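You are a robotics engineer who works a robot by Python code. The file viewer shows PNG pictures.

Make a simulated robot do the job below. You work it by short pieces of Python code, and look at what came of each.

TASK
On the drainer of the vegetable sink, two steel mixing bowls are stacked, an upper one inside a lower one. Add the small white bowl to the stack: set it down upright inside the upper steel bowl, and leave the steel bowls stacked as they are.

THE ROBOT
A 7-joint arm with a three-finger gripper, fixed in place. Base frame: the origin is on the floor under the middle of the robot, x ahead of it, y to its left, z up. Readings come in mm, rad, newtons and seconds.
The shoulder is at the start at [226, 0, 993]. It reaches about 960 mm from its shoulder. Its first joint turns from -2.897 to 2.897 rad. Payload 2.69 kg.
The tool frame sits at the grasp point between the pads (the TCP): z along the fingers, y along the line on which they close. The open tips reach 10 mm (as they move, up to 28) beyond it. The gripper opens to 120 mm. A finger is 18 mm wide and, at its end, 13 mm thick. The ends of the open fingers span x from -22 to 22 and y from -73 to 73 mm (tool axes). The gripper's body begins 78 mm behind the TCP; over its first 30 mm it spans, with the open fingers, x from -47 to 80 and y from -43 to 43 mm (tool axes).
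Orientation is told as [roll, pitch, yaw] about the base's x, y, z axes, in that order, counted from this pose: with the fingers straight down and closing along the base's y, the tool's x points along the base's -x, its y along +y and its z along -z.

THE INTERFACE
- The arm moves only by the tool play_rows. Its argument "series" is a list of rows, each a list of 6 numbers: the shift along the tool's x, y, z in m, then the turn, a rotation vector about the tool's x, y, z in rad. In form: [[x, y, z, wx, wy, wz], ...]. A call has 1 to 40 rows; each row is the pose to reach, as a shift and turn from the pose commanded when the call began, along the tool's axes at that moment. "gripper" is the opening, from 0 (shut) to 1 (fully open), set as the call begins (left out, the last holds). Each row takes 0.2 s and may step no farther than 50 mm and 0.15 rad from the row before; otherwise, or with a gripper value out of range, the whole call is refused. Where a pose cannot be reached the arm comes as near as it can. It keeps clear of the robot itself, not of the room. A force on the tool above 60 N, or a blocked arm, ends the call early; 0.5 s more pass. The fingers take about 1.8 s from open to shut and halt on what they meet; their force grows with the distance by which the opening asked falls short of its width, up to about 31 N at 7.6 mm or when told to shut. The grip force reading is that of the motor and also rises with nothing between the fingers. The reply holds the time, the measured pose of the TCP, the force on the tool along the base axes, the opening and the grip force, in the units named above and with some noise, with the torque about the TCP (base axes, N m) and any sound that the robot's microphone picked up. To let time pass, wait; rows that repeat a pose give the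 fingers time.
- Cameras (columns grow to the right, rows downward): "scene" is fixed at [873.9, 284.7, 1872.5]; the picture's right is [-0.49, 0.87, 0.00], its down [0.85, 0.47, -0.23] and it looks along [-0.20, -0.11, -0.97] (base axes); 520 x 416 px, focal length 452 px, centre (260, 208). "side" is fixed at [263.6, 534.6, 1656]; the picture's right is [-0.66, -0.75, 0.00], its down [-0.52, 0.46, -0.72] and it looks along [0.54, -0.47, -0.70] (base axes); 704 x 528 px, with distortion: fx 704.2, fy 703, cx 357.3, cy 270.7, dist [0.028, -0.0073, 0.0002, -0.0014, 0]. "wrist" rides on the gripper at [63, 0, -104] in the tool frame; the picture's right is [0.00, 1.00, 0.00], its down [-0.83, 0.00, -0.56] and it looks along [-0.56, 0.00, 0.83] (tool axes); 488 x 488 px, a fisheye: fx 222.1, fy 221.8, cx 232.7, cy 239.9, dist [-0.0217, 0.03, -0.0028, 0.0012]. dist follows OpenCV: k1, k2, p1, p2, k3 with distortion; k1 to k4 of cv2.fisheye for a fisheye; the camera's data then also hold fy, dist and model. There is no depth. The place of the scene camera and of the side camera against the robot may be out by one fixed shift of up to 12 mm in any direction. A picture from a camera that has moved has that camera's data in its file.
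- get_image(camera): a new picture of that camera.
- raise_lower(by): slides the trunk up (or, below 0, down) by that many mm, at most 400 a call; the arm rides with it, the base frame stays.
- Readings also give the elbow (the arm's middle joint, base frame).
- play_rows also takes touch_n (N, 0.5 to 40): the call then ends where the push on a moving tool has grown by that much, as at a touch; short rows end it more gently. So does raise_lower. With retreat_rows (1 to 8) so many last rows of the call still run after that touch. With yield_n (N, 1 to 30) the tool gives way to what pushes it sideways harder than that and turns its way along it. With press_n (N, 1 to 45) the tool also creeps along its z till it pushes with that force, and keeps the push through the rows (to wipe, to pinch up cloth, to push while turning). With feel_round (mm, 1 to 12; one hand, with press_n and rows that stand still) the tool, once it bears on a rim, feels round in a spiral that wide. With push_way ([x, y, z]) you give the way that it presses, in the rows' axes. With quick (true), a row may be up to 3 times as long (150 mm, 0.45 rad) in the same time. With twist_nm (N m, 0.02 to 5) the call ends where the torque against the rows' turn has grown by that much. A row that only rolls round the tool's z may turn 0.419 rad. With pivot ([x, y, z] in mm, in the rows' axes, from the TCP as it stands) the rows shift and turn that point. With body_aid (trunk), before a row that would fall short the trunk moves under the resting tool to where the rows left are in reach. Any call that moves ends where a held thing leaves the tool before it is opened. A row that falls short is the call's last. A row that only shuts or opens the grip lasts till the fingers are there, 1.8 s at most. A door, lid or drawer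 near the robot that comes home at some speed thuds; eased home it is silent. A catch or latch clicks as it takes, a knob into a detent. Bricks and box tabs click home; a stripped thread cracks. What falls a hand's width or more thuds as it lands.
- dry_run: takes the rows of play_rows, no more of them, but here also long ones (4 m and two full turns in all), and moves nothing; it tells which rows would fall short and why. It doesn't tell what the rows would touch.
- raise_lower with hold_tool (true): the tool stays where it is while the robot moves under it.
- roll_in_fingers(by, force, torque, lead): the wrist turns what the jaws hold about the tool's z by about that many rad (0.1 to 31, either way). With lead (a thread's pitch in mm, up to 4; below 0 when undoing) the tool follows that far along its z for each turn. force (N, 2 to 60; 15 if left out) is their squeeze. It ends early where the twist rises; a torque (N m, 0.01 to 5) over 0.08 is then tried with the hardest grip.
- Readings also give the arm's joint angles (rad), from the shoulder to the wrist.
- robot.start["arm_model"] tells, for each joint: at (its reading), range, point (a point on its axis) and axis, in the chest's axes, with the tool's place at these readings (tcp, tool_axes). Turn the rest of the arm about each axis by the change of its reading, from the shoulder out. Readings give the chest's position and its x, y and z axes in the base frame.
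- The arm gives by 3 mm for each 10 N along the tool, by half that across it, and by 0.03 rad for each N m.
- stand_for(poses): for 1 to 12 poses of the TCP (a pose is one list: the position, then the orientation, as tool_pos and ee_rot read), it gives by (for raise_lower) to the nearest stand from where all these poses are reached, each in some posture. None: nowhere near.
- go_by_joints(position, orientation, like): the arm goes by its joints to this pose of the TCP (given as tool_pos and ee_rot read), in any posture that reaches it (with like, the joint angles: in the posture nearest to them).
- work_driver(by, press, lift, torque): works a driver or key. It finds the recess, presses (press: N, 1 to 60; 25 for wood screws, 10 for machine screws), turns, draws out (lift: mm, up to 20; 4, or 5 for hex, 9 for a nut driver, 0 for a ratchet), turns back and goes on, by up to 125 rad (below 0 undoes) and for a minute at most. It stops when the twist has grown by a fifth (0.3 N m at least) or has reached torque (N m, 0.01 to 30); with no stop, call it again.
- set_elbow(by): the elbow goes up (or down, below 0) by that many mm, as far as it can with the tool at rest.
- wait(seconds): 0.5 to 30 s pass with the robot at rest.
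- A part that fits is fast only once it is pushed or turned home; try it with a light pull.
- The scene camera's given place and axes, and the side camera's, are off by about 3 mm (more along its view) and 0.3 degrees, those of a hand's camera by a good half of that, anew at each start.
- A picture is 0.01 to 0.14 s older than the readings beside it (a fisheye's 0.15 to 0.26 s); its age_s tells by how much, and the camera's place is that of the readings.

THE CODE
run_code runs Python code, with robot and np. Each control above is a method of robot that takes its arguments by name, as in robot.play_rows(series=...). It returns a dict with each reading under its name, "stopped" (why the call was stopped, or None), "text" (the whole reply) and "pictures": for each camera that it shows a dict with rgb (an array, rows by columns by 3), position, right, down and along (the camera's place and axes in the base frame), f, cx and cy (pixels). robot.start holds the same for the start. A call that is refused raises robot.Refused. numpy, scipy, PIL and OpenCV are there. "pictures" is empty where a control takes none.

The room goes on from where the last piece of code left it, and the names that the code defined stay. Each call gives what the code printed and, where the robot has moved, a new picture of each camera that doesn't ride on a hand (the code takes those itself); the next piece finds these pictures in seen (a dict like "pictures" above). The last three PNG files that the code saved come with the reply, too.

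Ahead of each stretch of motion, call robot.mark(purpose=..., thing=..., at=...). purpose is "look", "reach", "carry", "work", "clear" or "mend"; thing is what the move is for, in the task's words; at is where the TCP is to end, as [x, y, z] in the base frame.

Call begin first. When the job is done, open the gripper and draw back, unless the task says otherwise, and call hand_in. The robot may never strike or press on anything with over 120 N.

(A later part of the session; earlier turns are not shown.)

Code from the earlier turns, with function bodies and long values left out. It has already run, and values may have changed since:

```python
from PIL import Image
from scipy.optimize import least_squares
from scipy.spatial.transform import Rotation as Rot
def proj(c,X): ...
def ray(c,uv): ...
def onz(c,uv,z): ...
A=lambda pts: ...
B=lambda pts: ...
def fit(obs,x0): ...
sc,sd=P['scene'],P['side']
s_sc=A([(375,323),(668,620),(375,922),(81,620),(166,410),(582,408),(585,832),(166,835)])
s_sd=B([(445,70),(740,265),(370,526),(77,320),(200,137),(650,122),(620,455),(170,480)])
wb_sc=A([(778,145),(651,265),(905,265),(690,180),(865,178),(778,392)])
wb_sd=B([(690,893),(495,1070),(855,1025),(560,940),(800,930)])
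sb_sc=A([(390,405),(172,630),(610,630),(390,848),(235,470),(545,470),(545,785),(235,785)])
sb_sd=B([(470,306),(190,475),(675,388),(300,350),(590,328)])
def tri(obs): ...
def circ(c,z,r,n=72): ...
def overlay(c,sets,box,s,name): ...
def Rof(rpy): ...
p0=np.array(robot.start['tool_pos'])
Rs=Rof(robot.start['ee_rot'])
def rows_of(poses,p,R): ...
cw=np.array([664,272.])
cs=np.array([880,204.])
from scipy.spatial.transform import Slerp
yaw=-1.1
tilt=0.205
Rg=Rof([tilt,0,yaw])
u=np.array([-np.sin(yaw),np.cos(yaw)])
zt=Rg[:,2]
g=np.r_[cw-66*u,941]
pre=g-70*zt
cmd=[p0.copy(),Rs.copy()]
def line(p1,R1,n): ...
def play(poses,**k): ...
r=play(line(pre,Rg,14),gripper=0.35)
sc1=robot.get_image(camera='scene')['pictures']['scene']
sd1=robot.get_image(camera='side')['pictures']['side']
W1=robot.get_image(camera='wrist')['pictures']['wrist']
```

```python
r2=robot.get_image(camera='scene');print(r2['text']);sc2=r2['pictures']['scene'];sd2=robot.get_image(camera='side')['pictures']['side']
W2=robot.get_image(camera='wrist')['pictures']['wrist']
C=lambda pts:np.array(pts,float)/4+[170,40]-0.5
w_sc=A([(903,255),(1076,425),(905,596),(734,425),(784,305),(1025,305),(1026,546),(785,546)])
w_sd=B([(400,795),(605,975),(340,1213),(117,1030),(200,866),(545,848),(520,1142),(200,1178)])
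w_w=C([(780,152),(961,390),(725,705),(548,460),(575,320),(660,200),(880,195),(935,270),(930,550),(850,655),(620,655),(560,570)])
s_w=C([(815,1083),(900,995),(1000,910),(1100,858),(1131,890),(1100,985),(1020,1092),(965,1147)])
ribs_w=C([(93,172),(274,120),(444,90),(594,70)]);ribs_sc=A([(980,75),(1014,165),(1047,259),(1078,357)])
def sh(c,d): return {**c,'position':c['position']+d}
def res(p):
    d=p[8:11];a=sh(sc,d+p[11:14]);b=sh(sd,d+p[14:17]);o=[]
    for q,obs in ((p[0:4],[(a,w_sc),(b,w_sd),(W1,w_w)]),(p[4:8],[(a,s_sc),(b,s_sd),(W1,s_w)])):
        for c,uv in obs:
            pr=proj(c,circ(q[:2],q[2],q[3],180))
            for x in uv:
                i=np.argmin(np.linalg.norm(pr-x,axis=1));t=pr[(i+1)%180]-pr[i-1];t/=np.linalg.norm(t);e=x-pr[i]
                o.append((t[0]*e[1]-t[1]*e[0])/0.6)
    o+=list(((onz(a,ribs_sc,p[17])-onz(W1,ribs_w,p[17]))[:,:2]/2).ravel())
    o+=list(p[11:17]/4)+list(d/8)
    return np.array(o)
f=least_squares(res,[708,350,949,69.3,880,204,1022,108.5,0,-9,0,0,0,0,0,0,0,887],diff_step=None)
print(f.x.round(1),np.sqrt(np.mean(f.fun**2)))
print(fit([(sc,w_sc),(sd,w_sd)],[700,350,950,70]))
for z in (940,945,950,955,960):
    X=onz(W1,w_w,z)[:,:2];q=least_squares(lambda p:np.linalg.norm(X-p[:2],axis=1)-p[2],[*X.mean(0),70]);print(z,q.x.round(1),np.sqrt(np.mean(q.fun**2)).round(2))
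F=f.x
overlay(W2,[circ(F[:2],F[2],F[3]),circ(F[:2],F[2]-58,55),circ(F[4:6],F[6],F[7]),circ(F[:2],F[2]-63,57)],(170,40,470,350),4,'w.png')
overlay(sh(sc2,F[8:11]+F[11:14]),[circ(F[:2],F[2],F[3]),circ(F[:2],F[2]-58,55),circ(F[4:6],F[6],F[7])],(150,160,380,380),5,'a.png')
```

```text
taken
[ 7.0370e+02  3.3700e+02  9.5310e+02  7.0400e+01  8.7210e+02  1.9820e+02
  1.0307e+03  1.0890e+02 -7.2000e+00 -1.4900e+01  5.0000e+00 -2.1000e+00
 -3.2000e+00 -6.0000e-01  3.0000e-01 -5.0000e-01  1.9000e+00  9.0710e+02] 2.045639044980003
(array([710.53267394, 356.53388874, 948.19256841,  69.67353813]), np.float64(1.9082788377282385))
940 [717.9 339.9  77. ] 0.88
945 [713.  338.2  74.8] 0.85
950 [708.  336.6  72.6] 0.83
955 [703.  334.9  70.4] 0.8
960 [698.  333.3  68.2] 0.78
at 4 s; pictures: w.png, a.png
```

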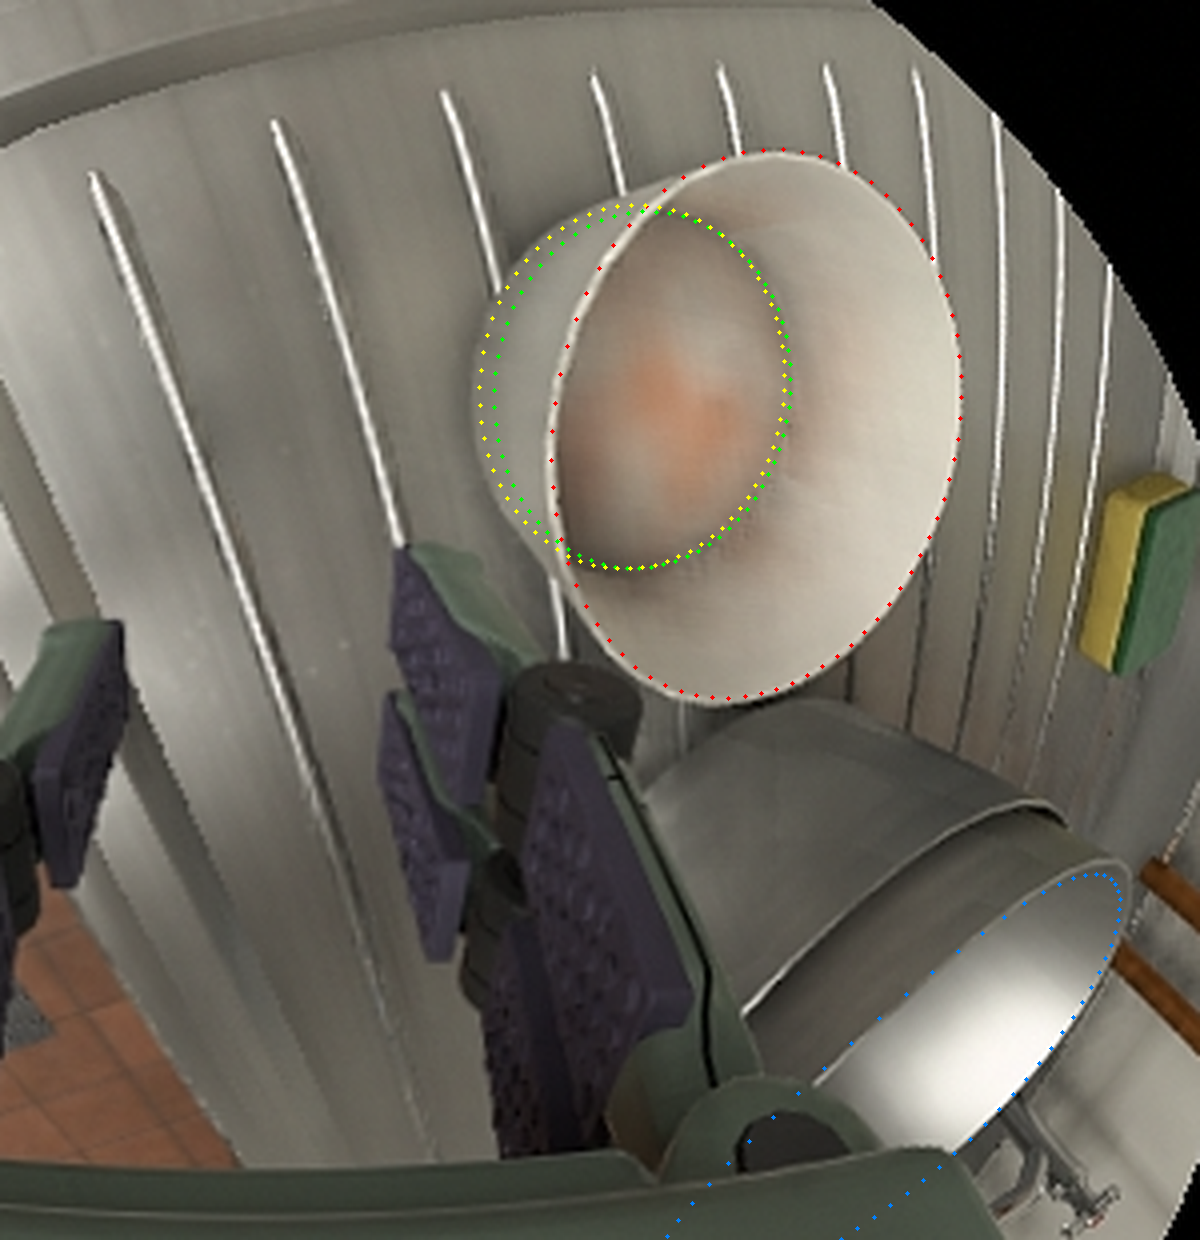

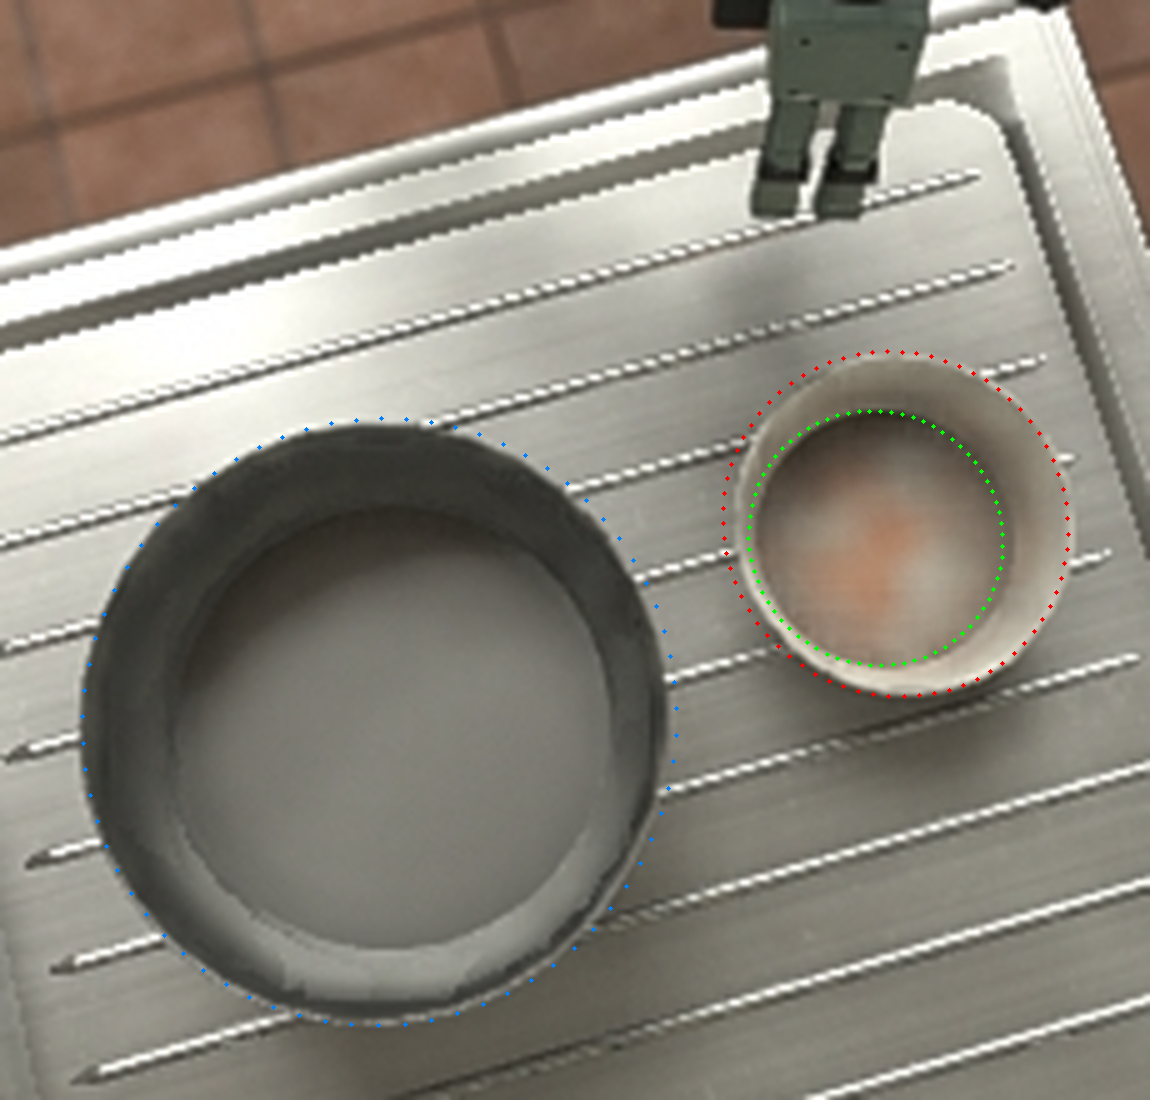

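```python
np.set_printoptions(suppress=True,linewidth=160)
def adj(c,d,w):
    Rm=Rot.from_rotvec(w).as_matrix()
    return {**c,'position':c['position']+d,'right':Rm@c['right'],'down':Rm@c['down'],'along':Rm@c['along']}
def cres(c,uv,q):
    X=onz(c,uv,q[2]);return np.linalg.norm(X[:,:2]-q[:2],axis=1)-q[3]
p1=np.array(r['tool_pos']);R1=Rof(r['ee_rot'])
# fingertip pad corners
st_sd=np.array([(567,577),(641,623)])/5+[510,170]-.5; st_sc=np.array([(222,355),(267,290)])/9+[210,0]-.5
st_X=p0+np.array([[-9,-60,10],[9,-60,10]])@Rs.T
print('start tip tri',[tri([(sc,a),(sd,b)]) for a,b in zip(st_sc,st_sd)],st_X.round(1))
for uvw,y in ((C([(124,621)]),-21.3),(C([(394,549)]),21.3),(C([(385,693)]),21.3),(C([(76,887)]),-21.3),(C([(428,961)]),21.3)):
    o=R1.T@(W1['position']-p1);d=R1.T@ray(W1,uvw)[0];print('pad corner',(o+d*(y-o[1])/d[1]).round(1), 'on x',[(o+d*(x-o[0])/d[0]).round(1) for x in (22,9,-4,-9,-22)])
for a,b in zip(ribs_sc,ribs_w): print(tri([(sh(sc,np.array([-3,-10,3])),a),(W1,b)]))
def res(p,rib=1):
    d=p[8:11];a=adj(sc,d+p[11:14],p[18:21]/1e3);b=adj(sd,d+p[14:17],p[21:24]/1e3);w=adj(W1,p[24:27],p[27:30]/1e3);o=[]
    for q,obs in ((p[0:4],[(a,w_sc,.6),(b,w_sd,.6),(w,w_w,.6)]),(p[4:8],[(a,s_sc,.7),(b,s_sd,.8),(w,s_w,2.5)])):
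        for c,uv,s in obs: o+=list(cres(c,uv,q)/s)
    o+=list(rib*((onz(a,ribs_sc,p[17])-onz(w,ribs_w,p[17]))[:,:2]/2).ravel())
    o+=list(((proj(a,st_X)-st_sc)/1.0).ravel())+list(((proj(b,st_X)-st_sd)/1.5).ravel())
    o+=list(p[11:17]/3)+list(d/7)+list(p[18:24]/5)+list(p[24:27]/1.8)+list(p[27:30]/4)
    return np.array(o)
for rib in (1,1e-3):
    f=least_squares(res,[705,342,953,69.3,878,202,1026,108.5,0,-9,0,0,0,0,0,0,0,890]+[0]*12,args=(rib,))
    print(f.x.round(1),np.sqrt(np.mean(f.fun**2)));print(f.fun.round(1))
```

```text
start tip tri [(array([ 466.2,    1.4, 1146.8]), [array([-0.6, -1.5]), array([-2.7,  1.2])]), (array([ 448.9,    2. , 1147.1]), [array([-0.6, -1.5]), array([-2.8,  1.2])])] [[ 464.6   -9.9 1151.3]
 [ 446.6  -10.  1151.3]]
pad corner [  7.  -21.3  31.6] on x [array([ 22. , -15.6,  -5.5]), array([  9. , -20.6,  26.7]), array([ -4. , -25.5,  58.9]), array([ -9. , -27.4,  71.3]), array([-22. , -32.3, 103.5])]
pad corner [24.4 21.3 18.1] on x [array([22. , 22.6, 25.9]), array([ 9. , 29.7, 67.9]), array([ -4. ,  36.8, 110. ]), array([ -9. ,  39.5, 126.2]), array([-22. ,  46.6, 168.2])]
pad corner [ 1.2 21.3 16.2] on x [array([ 22. ,  14.2, -25.3]), array([ 9. , 18.7,  0.7]), array([-4. , 23.1, 26.6]), array([-9. , 24.8, 36.6]), array([-22. ,  29.2,  62.6])]
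pad corner [ -5.4 -21.3 -24. ] on x [array([ 22. , -12.8, -57.4]), array([  9. , -16.8, -41.6]), array([ -4. , -20.9, -25.7]), array([ -9. , -22.4, -19.6]), array([-22. , -26.5,  -3.8])]
pad corner [ -9.2  21.3 -33.1] on x [array([ 22. ,  12.2, -65.2]), array([  9. ,  16. , -51.8]), array([ -4. ,  19.8, -38.4]), array([ -9. ,  21.3, -33.2]), array([-22. ,  25.1, -19.8])]
(array([539. , 312.3, 882.9]), [array([0.2, 0. ]), array([-0.1,  0.3])])
(array([571.4, 343.7, 889.6]), [array([-0.1,  0. ]), array([ 0. , -0.2])])
(array([603.6, 374.7, 891.9]), [array([-0.4,  0. ]), array([ 0.1, -0.8])])
(array([635.9, 406.4, 892.4]), [array([-0.1,  0. ]), array([ 0. , -0.2])])
[ 700.7  338.3  956.7   68.3  869.2  198.9 1028.6  106.4   -2.   -16.2   -8.4   -3.7   -0.    -2.5    3.4   -3.     0.9  915.4   -1.6    9.     3.4   -2.7
    0.9    2.6    3.4    2.9   -1.     4.9    9.2    0.2] 1.5961409370273993
[-0.5  2.   0.6 -1.2 -3.5  2.7 -0.4  1.2 -0.6 -0.3 -0.  -0.6  0.4 -1.4  0.  -0.7 -0.  -1.6  1.   1.   0.  -1.2 -1.1 -1.4  2.   1.4 -0.7  3.  -0.6 -1.5 -1.
 -0.   2.  -1.6  0.2 -1.2  0.8 -1.1  0.3 -2.2  0.6  0.1  0.1  0.8 -1.   1.8  3.2  4.2  4.1  3.7  0.4 -1.5  0.5 -5.3  0.7 -3.8  1.1 -2.1  2.4 -1.5 -0.1  0.6
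 -0.1  0.1 -0.9 -0.2 -0.2  0.2 -1.2 -0.  -0.8  1.1 -1.   0.3 -0.3 -2.3 -1.2 -0.3  1.8  0.7 -0.5  0.2  0.5  1.9  1.6 -0.5  1.2  2.3  0.1]
[ 700.3  338.9  956.    68.4  869.8  199.5 1027.6  106.7   -3.6  -14.    -7.8   -4.8    1.5   -2.     4.1   -4.1    0.5  916.2   -4.8    5.6    8.7   -3.8
    1.2    4.1    2.2    4.9   -0.9    5.6   10.4   -8.2] 1.2995184397974693
[-0.4  0.7  0.2 -0.2 -2.7  1.9 -1.5  1.6 -0.7 -0.5  0.  -0.6  0.2 -1.6 -0.1 -0.7  0.7 -1.1  0.5  0.9  0.2 -0.8 -0.3 -0.6  1.9  1.  -1.   2.8 -0.6 -1.1 -0.9
 -0.1  1.9 -1.4  0.6 -1.3  0.9 -1.1  0.2 -2.3  0.6  0.3 -0.   0.7 -1.   1.6  2.9  3.7  3.6  3.3  0.1 -1.5  0.  -0.   0.  -0.   0.  -0.   0.  -0.   0.6  0.5
  0.7  0.  -1.  -0.2 -0.3  0.2 -1.6  0.5 -0.7  1.4 -1.4  0.2 -0.5 -2.  -1.1 -1.   1.1  1.7 -0.8  0.2  0.8  1.2  2.7 -0.5  1.4  2.6 -2.1]
at 4 s; pictures: none, as the robot has not moved
```

```python
cw=np.array([703,338.]);g=np.r_[cw-66*u,945];pre=g-60*zt
robot.mark(purpose='reach',thing='small white bowl',at=[float(a) for a in pre])
r=play(line(pre,Rg,6))
p2=np.array(r['tool_pos']);R2=Rof(r['ee_rot'])
W3=robot.get_image(camera='wrist')['pictures']['wrist']
overlay(W3,[circ(cw,953,69.3,36),circ(cw,895,55,36)],(170,40,470,350),4,'w.png')
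```

```text
clock: 5.2
tool_pos: [632.4, 302.3, 1003.5]
ee_rot: [0.204, -0.003, -1.097]
force: [0.2, 0.7, 0.9]
wrist_torque: [-0.06, -0.02, 0.04]
grip_width: 42.7
grip_force: 0.0
joint angles: [0.314, 1.997, -1.281, 1.735, -1.274, 1.66, -0.539]
elbow: [544.4, -68.9, 1149.3]
joints allow a turn about the tool's z of: [3.491, -2.443]
trunk travel left (down, up): [-570.0, 43.0]
chest position: [125.1, 0.6, 992.8]
chest axes: [[1.0, 0.0, 0.0], [0.0, 1.0, 0.0], [0.0, 0.0, 1.0]]
at 5 s; pictures: scene, side, w.png
```

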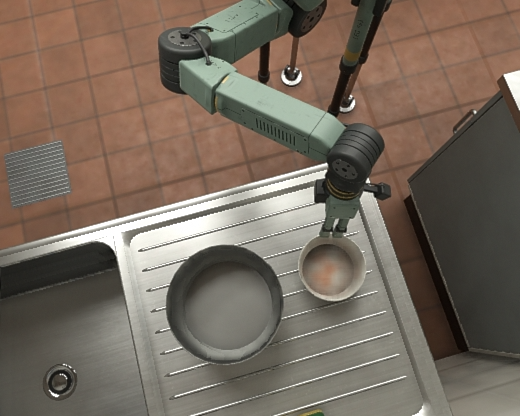

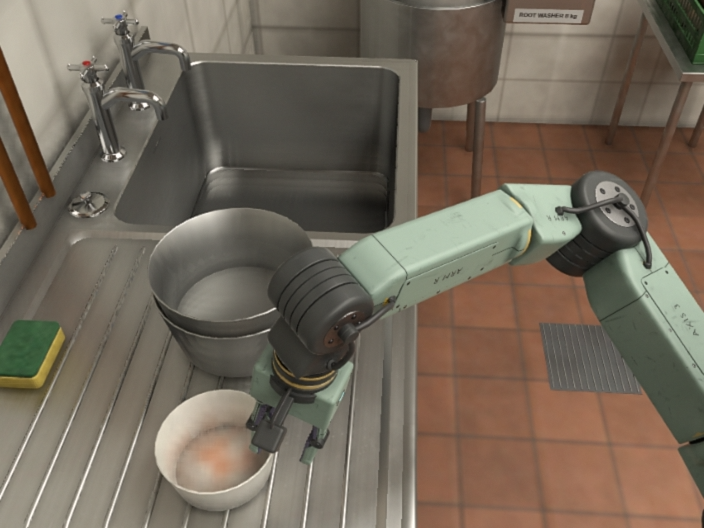

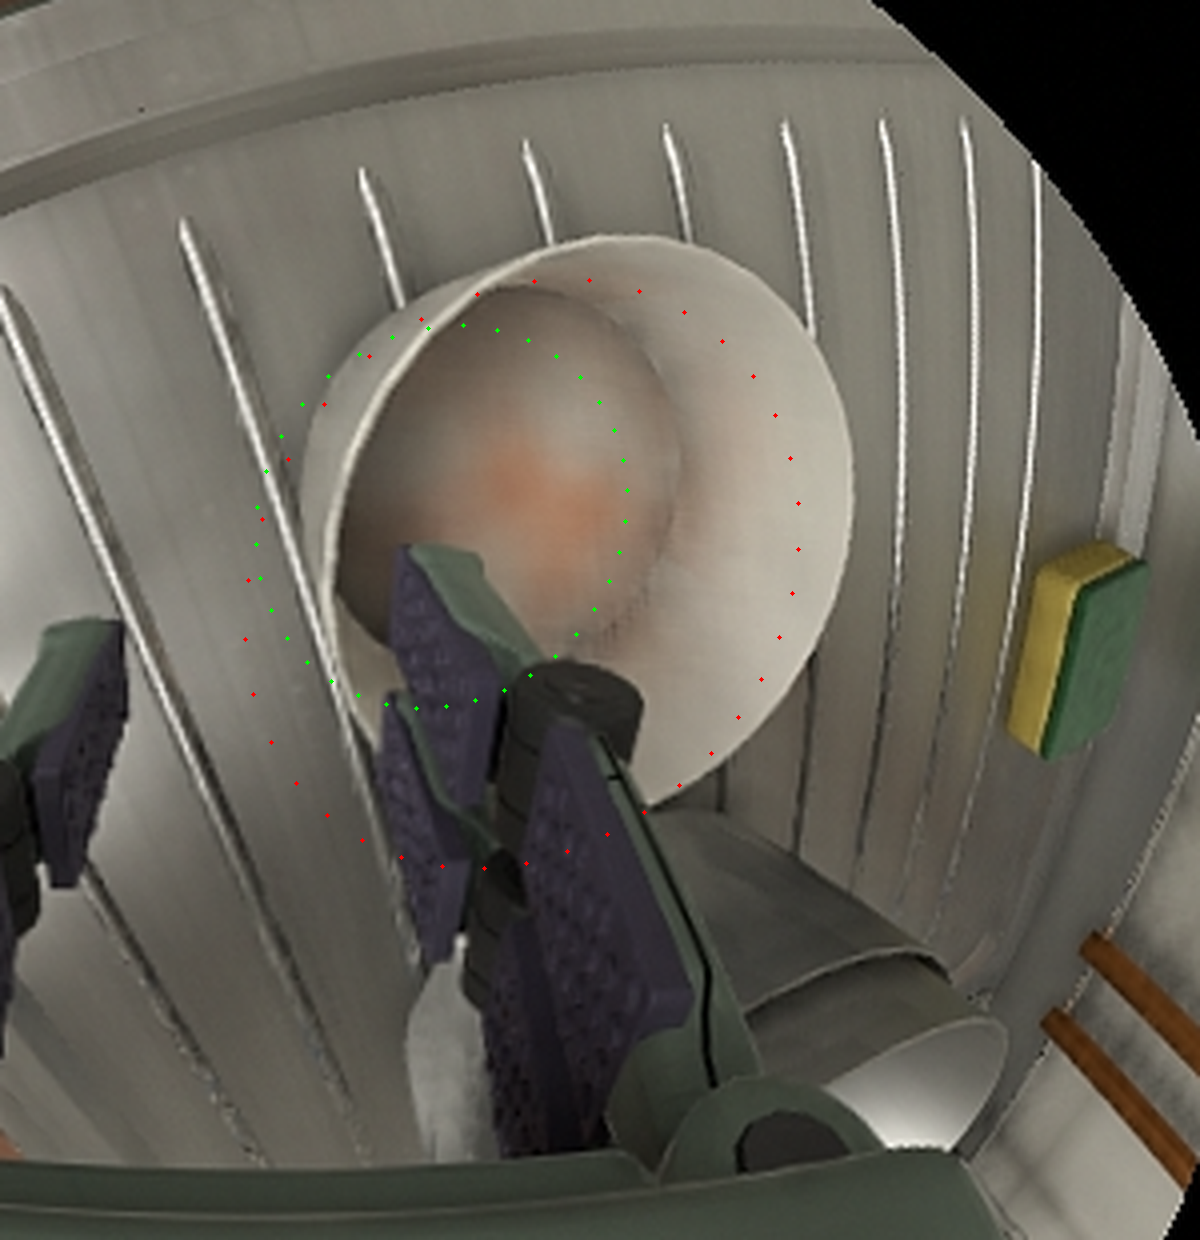

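```python
W4=robot.get_image(camera='wrist')['pictures']['wrist']
for c in (W1,W2,W3,W4): print({a:b for a,b in c.items() if a in('position','right','down','along','age_s')})
print(np.abs(W4['rgb'].astype(int)-W3['rgb']).mean(),np.abs(W1['rgb'].astype(int)-W2['rgb']).mean())
w_w3=C([(630,237),(853,490),(329,570),(352,455),(420,338),(520,262),(740,268),(812,345),(822,630),(745,740),(660,800),(335,670)])
for c,uv in ((W1,w_w),(W3,w_w3)):
  for z in (940,945,950,955,960):
    X=onz(c,uv,z)[:,:2];q=least_squares(lambda p:np.linalg.norm(X-p[:2],axis=1)-p[2],[*X.mean(0),70]);print(z,q.x.round(1),np.sqrt(np.mean(q.fun**2)).round(2))
rw1=C([(93,172),(274,120),(444,90),(594,70),(720,64),(826,63),(914,66)]);rw3=C([(2,287),(183,219),(362,169),(526,140),(666,124),(784,119),(882,119)])
for a,b in zip(rw1,rw3): print(tri([(W1,a),(W3,b)]))
overlay(W4,[circ(cw,953,69.3,36),circ(cw,895,55,36)],(170,40,470,350),4,'w.png')
Image.fromarray(seen['scene']['rgb']).crop((150,180,400,380)).resize((1250,1000),Image.LANCZOS).save('a.png')
Image.fromarray(seen['side']['rgb']).crop((130,190,410,520)).resize((1120,1320),Image.LANCZOS).save('b.png')
```

```text
{'position': array([ 544.1,  282.6, 1114.3]), 'right': array([0.8689, 0.4504, 0.2053]), 'down': array([ 0.28  , -0.7892,  0.5465]), 'along': array([ 0.4082, -0.4174, -0.8119]), 'age_s': 0.215}
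{'position': array([ 544.1,  282.6, 1114.3]), 'right': array([0.8689, 0.4504, 0.2053]), 'down': array([ 0.28  , -0.7892,  0.5465]), 'along': array([ 0.4082, -0.4174, -0.8119]), 'age_s': 0.215}
{'position': array([ 584.4,  349.8, 1106.7]), 'right': array([0.8684, 0.4524, 0.203 ]), 'down': array([ 0.2823, -0.7876,  0.5478]), 'along': array([ 0.4077, -0.4183, -0.8117]), 'age_s': 0.205}
{'position': array([ 584.4,  349.8, 1106.7]), 'right': array([0.8684, 0.4524, 0.203 ]), 'down': array([ 0.2823, -0.7876,  0.5478]), 'along': array([ 0.4077, -0.4183, -0.8117]), 'age_s': 0.205}
1.4892977918122368 6.901784914449521
940 [717.9 339.9  77. ] 0.88
945 [713.  338.2  74.8] 0.85
950 [708.  336.6  72.6] 0.83
955 [703.  334.9  70.4] 0.8
960 [698.  333.3  68.2] 0.78
940 [723.9 354.9  76. ] 0.39
945 [719.7 354.8  73.8] 0.38
950 [715.5 354.6  71.5] 0.37
955 [711.3 354.5  69.2] 0.36
960 [707.1 354.3  66.9] 0.35
(array([545.8, 340.6, 646. ]), [array([4.9, 3.6]), array([-5. , -3.4])])
(array([613.2, 408.8, 639.6]), [array([4.2, 3.5]), array([-4.5, -3.4])])
(array([686.1, 481.8, 624.1]), [array([3.3, 3.1]), array([-3.5, -3.1])])
(array([749.2, 542.5, 645.9]), [array([3.5, 3.2]), array([-3.7, -3.3])])
(array([813.3, 604.7, 653.7]), [array([3.2, 2.9]), array([-3.5, -3. ])])
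(array([857.9, 645.2, 686.9]), [array([3.5, 2.9]), array([-3.8, -3. ])])
(array([891.4, 674.7, 721.4]), [array([3.7, 2.7]), array([-4.1, -2.9])])
at 5 s; pictures: w.png, a.png, b.png
```

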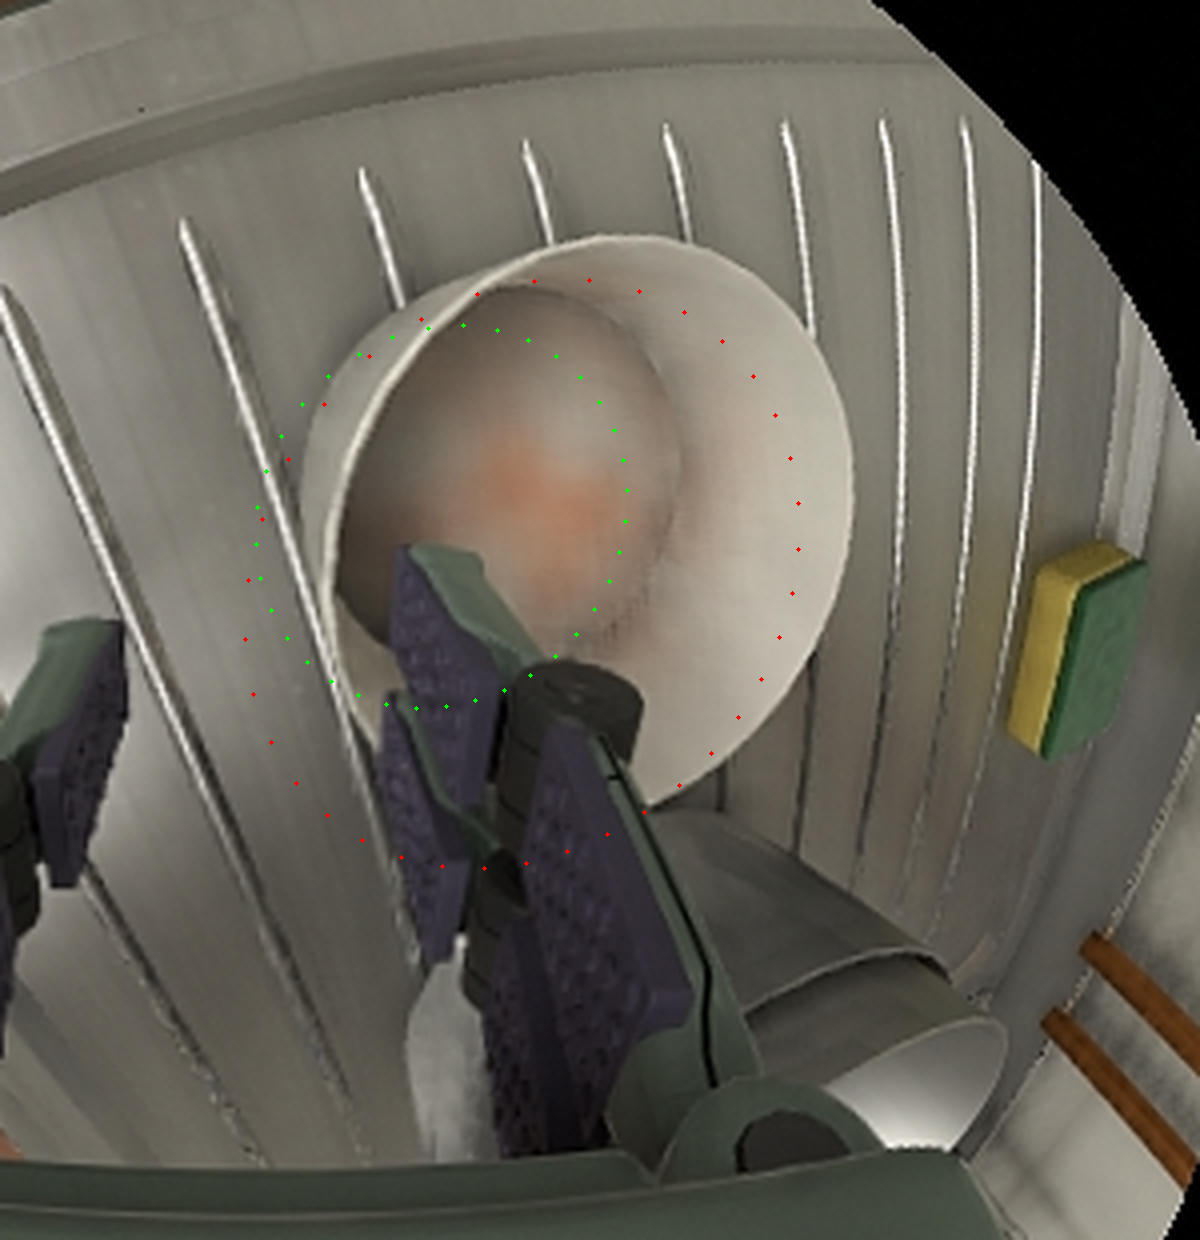

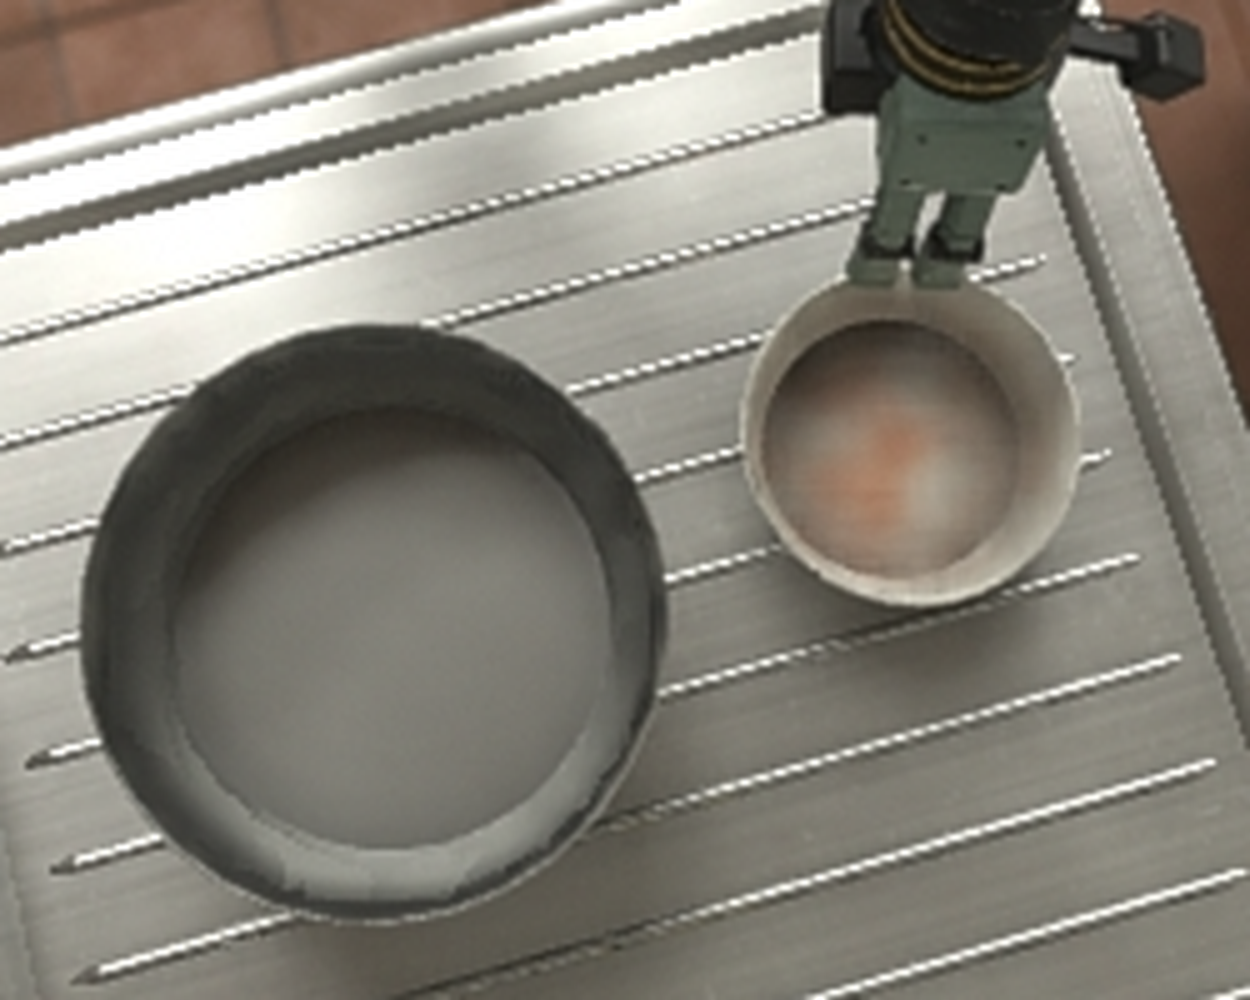

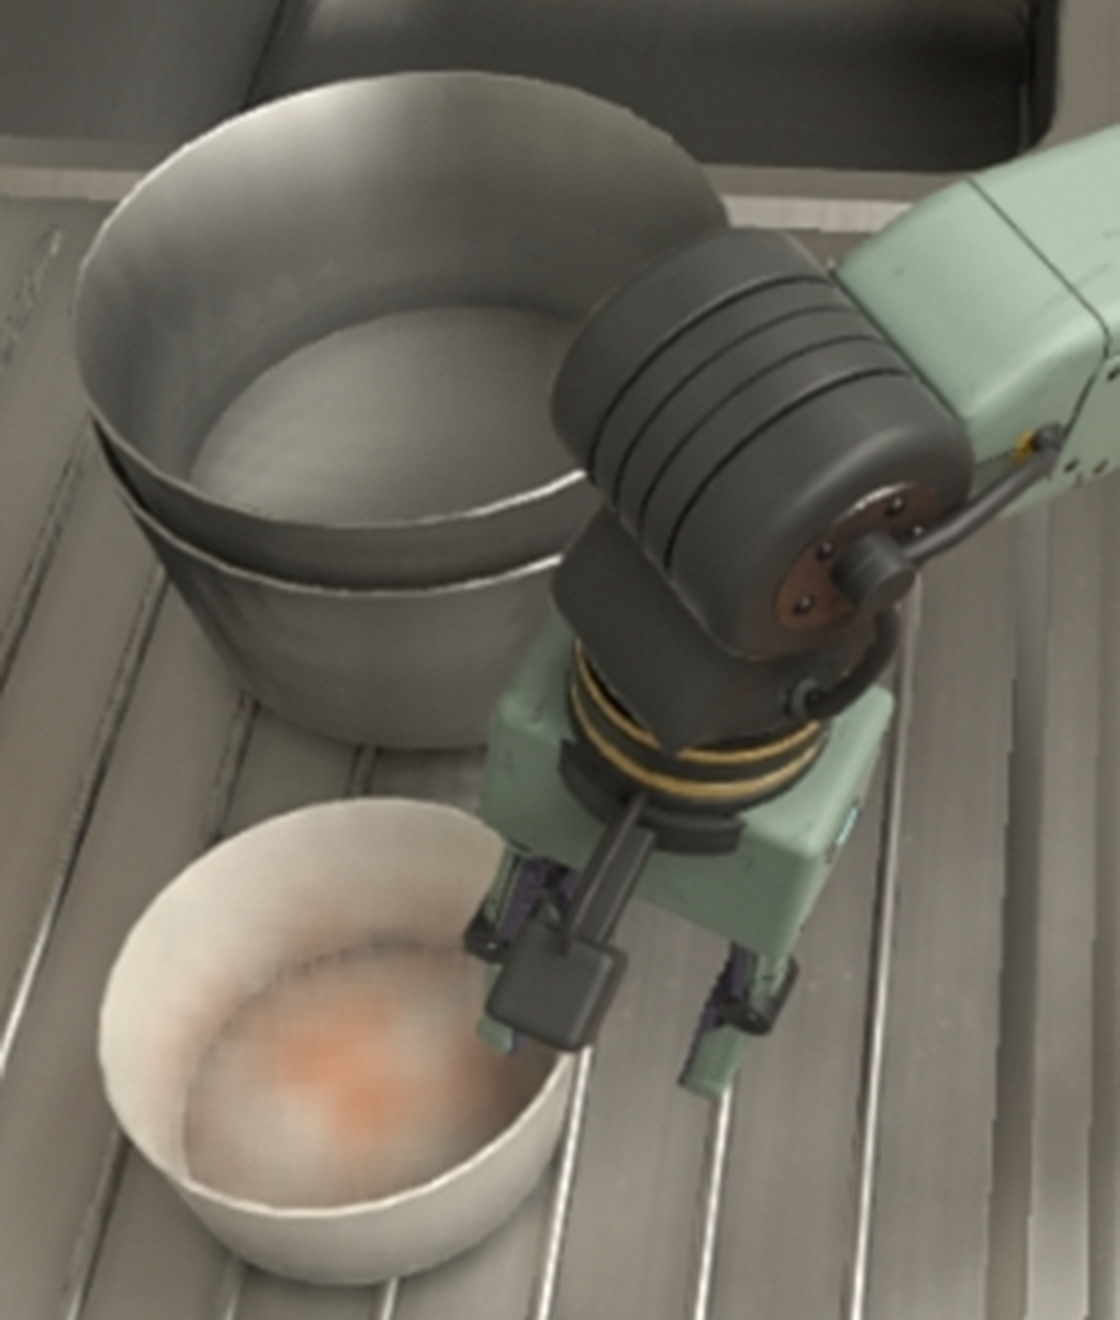

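```python
for a,b in zip(rw1[1:],rw3[:-1]): print(tri([(W1,a),(W3,b)]))
w_sc=A([(1082,432),(912,607),(740,435),(790,314),(1030,315),(1033,556),(791,556)])
w_sd=B([(380,798),(325,1215),(99,1035),(185,868),(480,820),(505,1142),(190,1183)])
ribs_sc=A([(1014,165),(1047,259),(1078,357),(1112,455),(1142,556),(1182,657)]);ribs_w=rw3[:6]
tipX=np.r_[p1+np.array([[22,21.3,26.3],[9,-21.3,26.3]])@R1.T,p2+np.array([[9,-21.3,26.3]])@R2.T];tip_sd=B([(798,996),(962,1024),(680,1081)])
def res(p):
    d=p[8:11];a=adj(sc,d+p[11:14],p[18:21]/1e3);b=adj(sd,d+p[14:17],p[21:24]/1e3);w=adj(W3,p[24:27],p[27:30]/1e3);w1=adj(W1,p[24:27],p[27:30]/1e3);o=[]
    for q,obs in ((p[0:4],[(a,w_sc,.6),(b,w_sd,.6),(w,w_w3,.6)]),(p[4:8],[(a,s_sc,.7),(b,s_sd,.8),(w1,s_w,4)])):
        for c,uv,s in obs: o+=list(cres(c,uv,q)/s)
    o+=list(((onz(a,ribs_sc,p[17])-onz(w,ribs_w,p[17]))[:,:2]/2).ravel())
    o+=list(((onz(a,ribs_sc,p[17])-onz(w1,rw1[1:],p[17]))[:,:2]/2.5).ravel())
    o+=list(((proj(a,st_X)-st_sc)/1.0).ravel())+list(((proj(b,st_X)-st_sd)/1.5).ravel())+list(((proj(b,tipX)-tip_sd)/1.5).ravel())
    o+=list(p[11:17]/3)+list(d/7)+list(p[18:24]/5)+list(p[24:27]/1.8)+list(p[27:30]/4)
    return np.array(o)
f=least_squares(res,[711,352,953,69.3,878,202,1026,108.5,0,-9,0,0,0,0,0,0,0,890]+[0]*12)
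print(f.x.round(1),np.sqrt(np.mean(f.fun**2)));print(f.fun.round(1));F=f.x
SC=lambda c:adj(c,F[8:11]+F[11:14],F[18:21]/1e3);SD=lambda c:adj(c,F[8:11]+F[14:17],F[21:24]/1e3);WR=lambda c:adj(c,F[24:27],F[27:30]/1e3)
print('steel floor',fit([(SC(sc),sb_sc),(SD(sd),sb_sd)],[850,180,880,90]))
print('white floor (old)',fit([(SC(sc),wb_sc),(SD(sd),wb_sd)],[700,280,850,50]))
overlay(WR(W4),[circ(F[:2],F[2],F[3]),circ(F[:2],F[2]-58,55),circ(F[4:6],F[6],F[7]),circ(F[:2],F[2]-62,57.5)],(170,40,470,350),4,'w.png')
```

```text
(array([571.8, 344.1, 887.2]), [array([0., 0.]), array([-0., -0.])])
(array([603.9, 375.5, 889. ]), [array([-0.4, -0.8]), array([0.5, 0.8])])
(array([635.1, 406.9, 892. ]), [array([-0.5, -1. ]), array([0.6, 1. ])])
(array([667.6, 438.7, 891.4]), [array([-0.5, -1. ]), array([0.6, 1.1])])
(array([699.3, 470. , 892.3]), [array([-0.4, -0.9]), array([0.5, 1. ])])
(array([731.6, 501.6, 892.1]), [array([-0.3, -0.6]), array([0.3, 0.7])])
[ 711.9  352.6  952.5   69.7  881.4  204.4 1027.   109.    -1.4   -4.4    8.2   -0.7   -0.5    0.6    0.4   -0.3    0.9  890.1   -5.7   -0.8    4.     0.4
    1.8   -1.1    0.4   -1.9   -0.1    0.4    6.1    0.3] 0.698598773734553
[ 0.5  0.1  0.6 -1.   1.8 -1.9  1.6 -0.1 -0.1  0.2  0.8 -0.8  0.5 -1.6  0.4  0.4 -0.9 -0.8 -0.1  0.1  0.7 -0.7  0.2 -0.3 -0.8  1.1 -0.7 -0.5 -0.4 -0.2  1.7
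 -1.2  1.3 -1.1  0.4 -0.9  0.6 -1.8  0.8 -0.1  0.6  1.2 -0.2  0.7  0.6 -0.  -0.5  0.4  0.5  0.7  0.1  0.1  0.3  0.3  0.8  0.   0.3  0.2  0.6 -0.5 -0.7  0.6
  0.4  0.4 -0.3  0.8 -0.2  0.4 -0.6  0.6 -0.4 -0.1 -1.2  0.7 -0.4 -0.3 -0.5 -0.6 -0.5  0.3 -0.   0.5  0.5 -0.1 -0.6 -0.2  0.5 -0.5 -0.2 -0.2  0.2  0.1 -0.1
  0.3 -0.2 -0.6  1.2 -1.1 -0.2  0.8  0.1  0.4 -0.2  0.2 -1.1 -0.1  0.1  1.5  0.1]
steel floor (array([882.5069524 , 203.31672361, 926.89846074,  90.35951773]), np.float64(0.7071323207681319))
white floor (old) (array([664.99490879, 271.97988533, 894.44709975,  55.87959728]), np.float64(0.5180617984350944))
at 5 s; pictures: w.png
```

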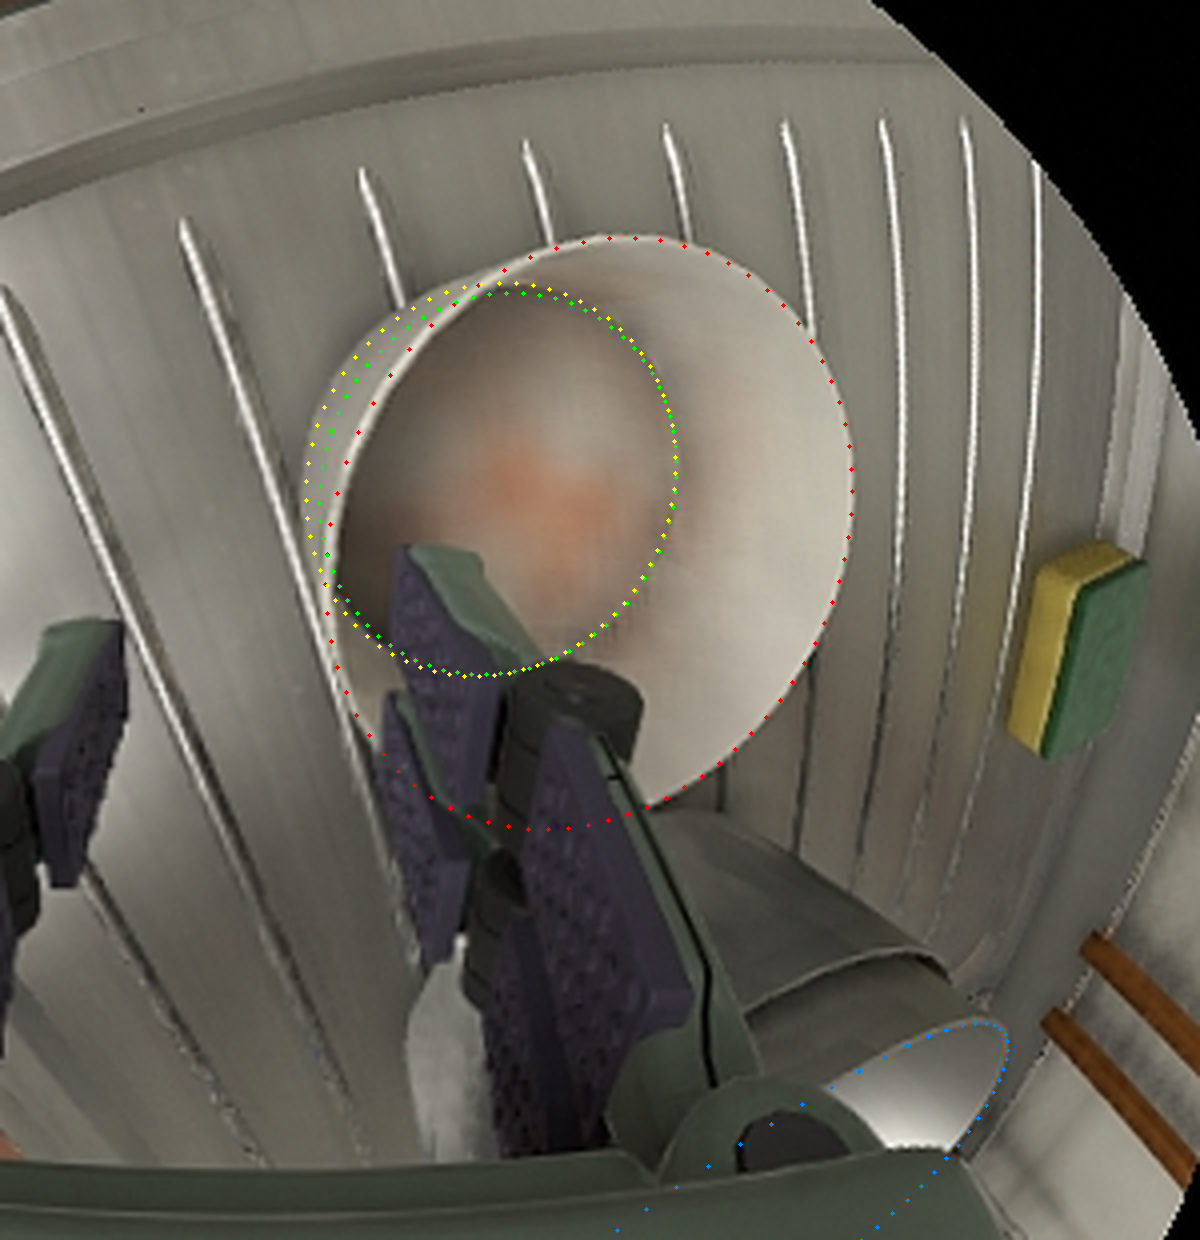

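```python
cw=F[:2].copy();cs=np.array([882,204.]);g=np.r_[cw-66*u,944.5]
def bez(pts,n,R):
    pts=[np.array(p,float) for p in pts];out=[]
    for t in (1-np.cos(np.pi*np.linspace(0,1,n+1)[1:]))/2:
        q=pts
        while len(q)>1:q=[a+(b-a)*t for a,b in zip(q,q[1:])]
        out.append((q[0],R))
    return out
robot.mark(purpose='reach',thing='small white bowl',at=[float(a) for a in g])
r=play(bez([cmd[0],g-52*zt,g-35*zt,g],7,Rg))
W5=robot.get_image(camera='wrist')['pictures']['wrist']
overlay(WR(W5),[circ(F[:2],F[2],F[3]),circ(F[:2],F[2]-58,55.8)],(0,0,488,488),2,'w.png')
```

```text
clock: 7.0
tool_pos: [653.3, 322.9, 945.6]
ee_rot: [0.207, -0.003, -1.099]
force: [0.6, 0.1, -0.3]
wrist_torque: [-0.01, -0.04, 0.02]
grip_width: 42.7
grip_force: 0.1
joint angles: [0.262, 1.927, -1.393, 1.728, -1.368, 1.578, -0.536]
elbow: [558.5, -55.6, 1123.4]
joints allow a turn about the tool's z of: [3.491, -2.443]
trunk travel left (down, up): [-570.0, 43.0]
chest position: [125.1, 0.6, 992.8]
chest axes: [[1.0, 0.0, 0.0], [0.0, 1.0, 0.0], [0.0, 0.0, 1.0]]
at 7 s; pictures: scene, side, w.png
```

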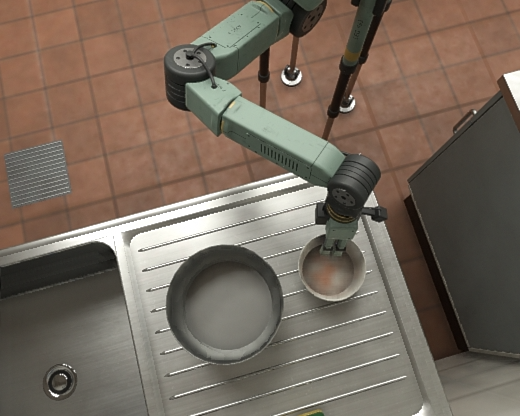

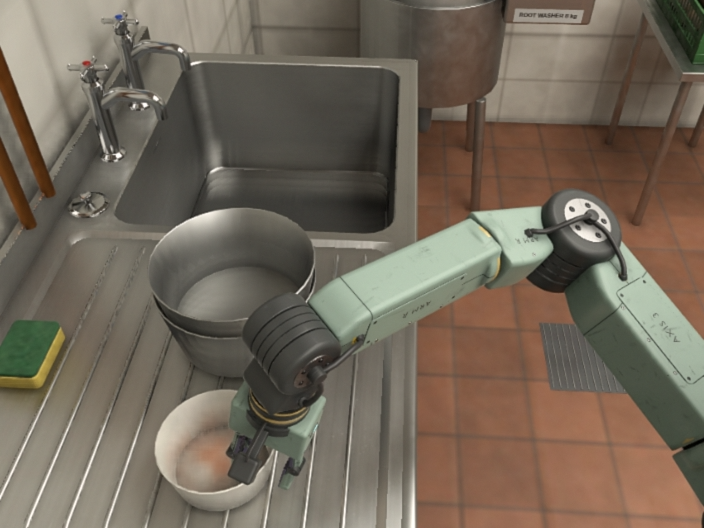

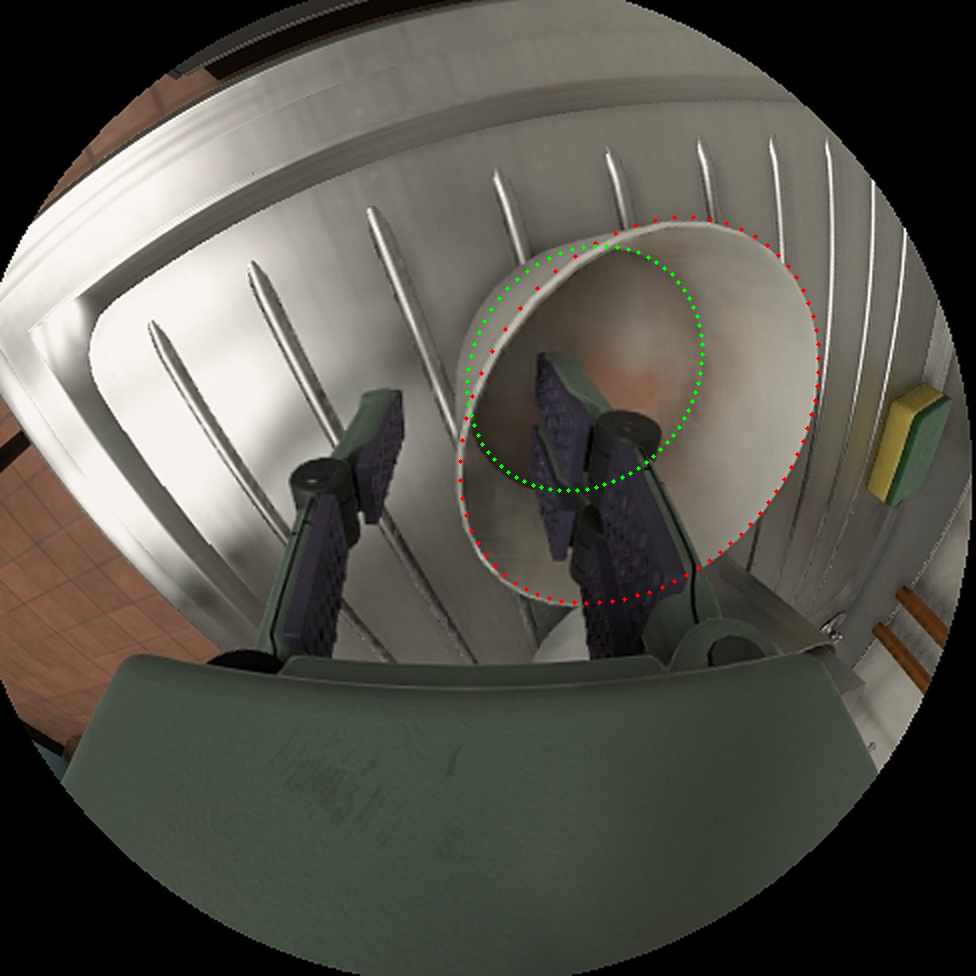

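```python
r=play([(cmd[0],Rg)],gripper=0)
W6=robot.get_image(camera='wrist')['pictures']['wrist']
overlay(WR(W6),[circ(F[:2],F[2],F[3]),circ(F[:2],F[2]-58,55.8)],(0,0,488,488),2,'w.png')
```

```text
clock: 8.2
tool_pos: [653.2, 322.8, 945.4]
ee_rot: [0.204, -0.002, -1.107]
force: [0.2, 0.2, 0.7]
mean force: [-0.2, 0.58, 0.17]
wrist_torque: [-0.02, 0.05, -0.02]
grip_width: 8.7
grip_force: 31.0
joint angles: [0.26, 1.929, -1.395, 1.726, -1.367, 1.578, -0.525]
elbow: [558.5, -55.6, 1123.4]
joints allow a turn about the tool's z of: [3.491, -2.443]
trunk travel left (down, up): [-570.0, 43.0]
chest position: [125.1, 0.6, 992.8]
chest axes: [[1.0, 0.0, 0.0], [0.0, 1.0, 0.0], [0.0, 0.0, 1.0]]
at 8 s; pictures: scene, side, w.png
```

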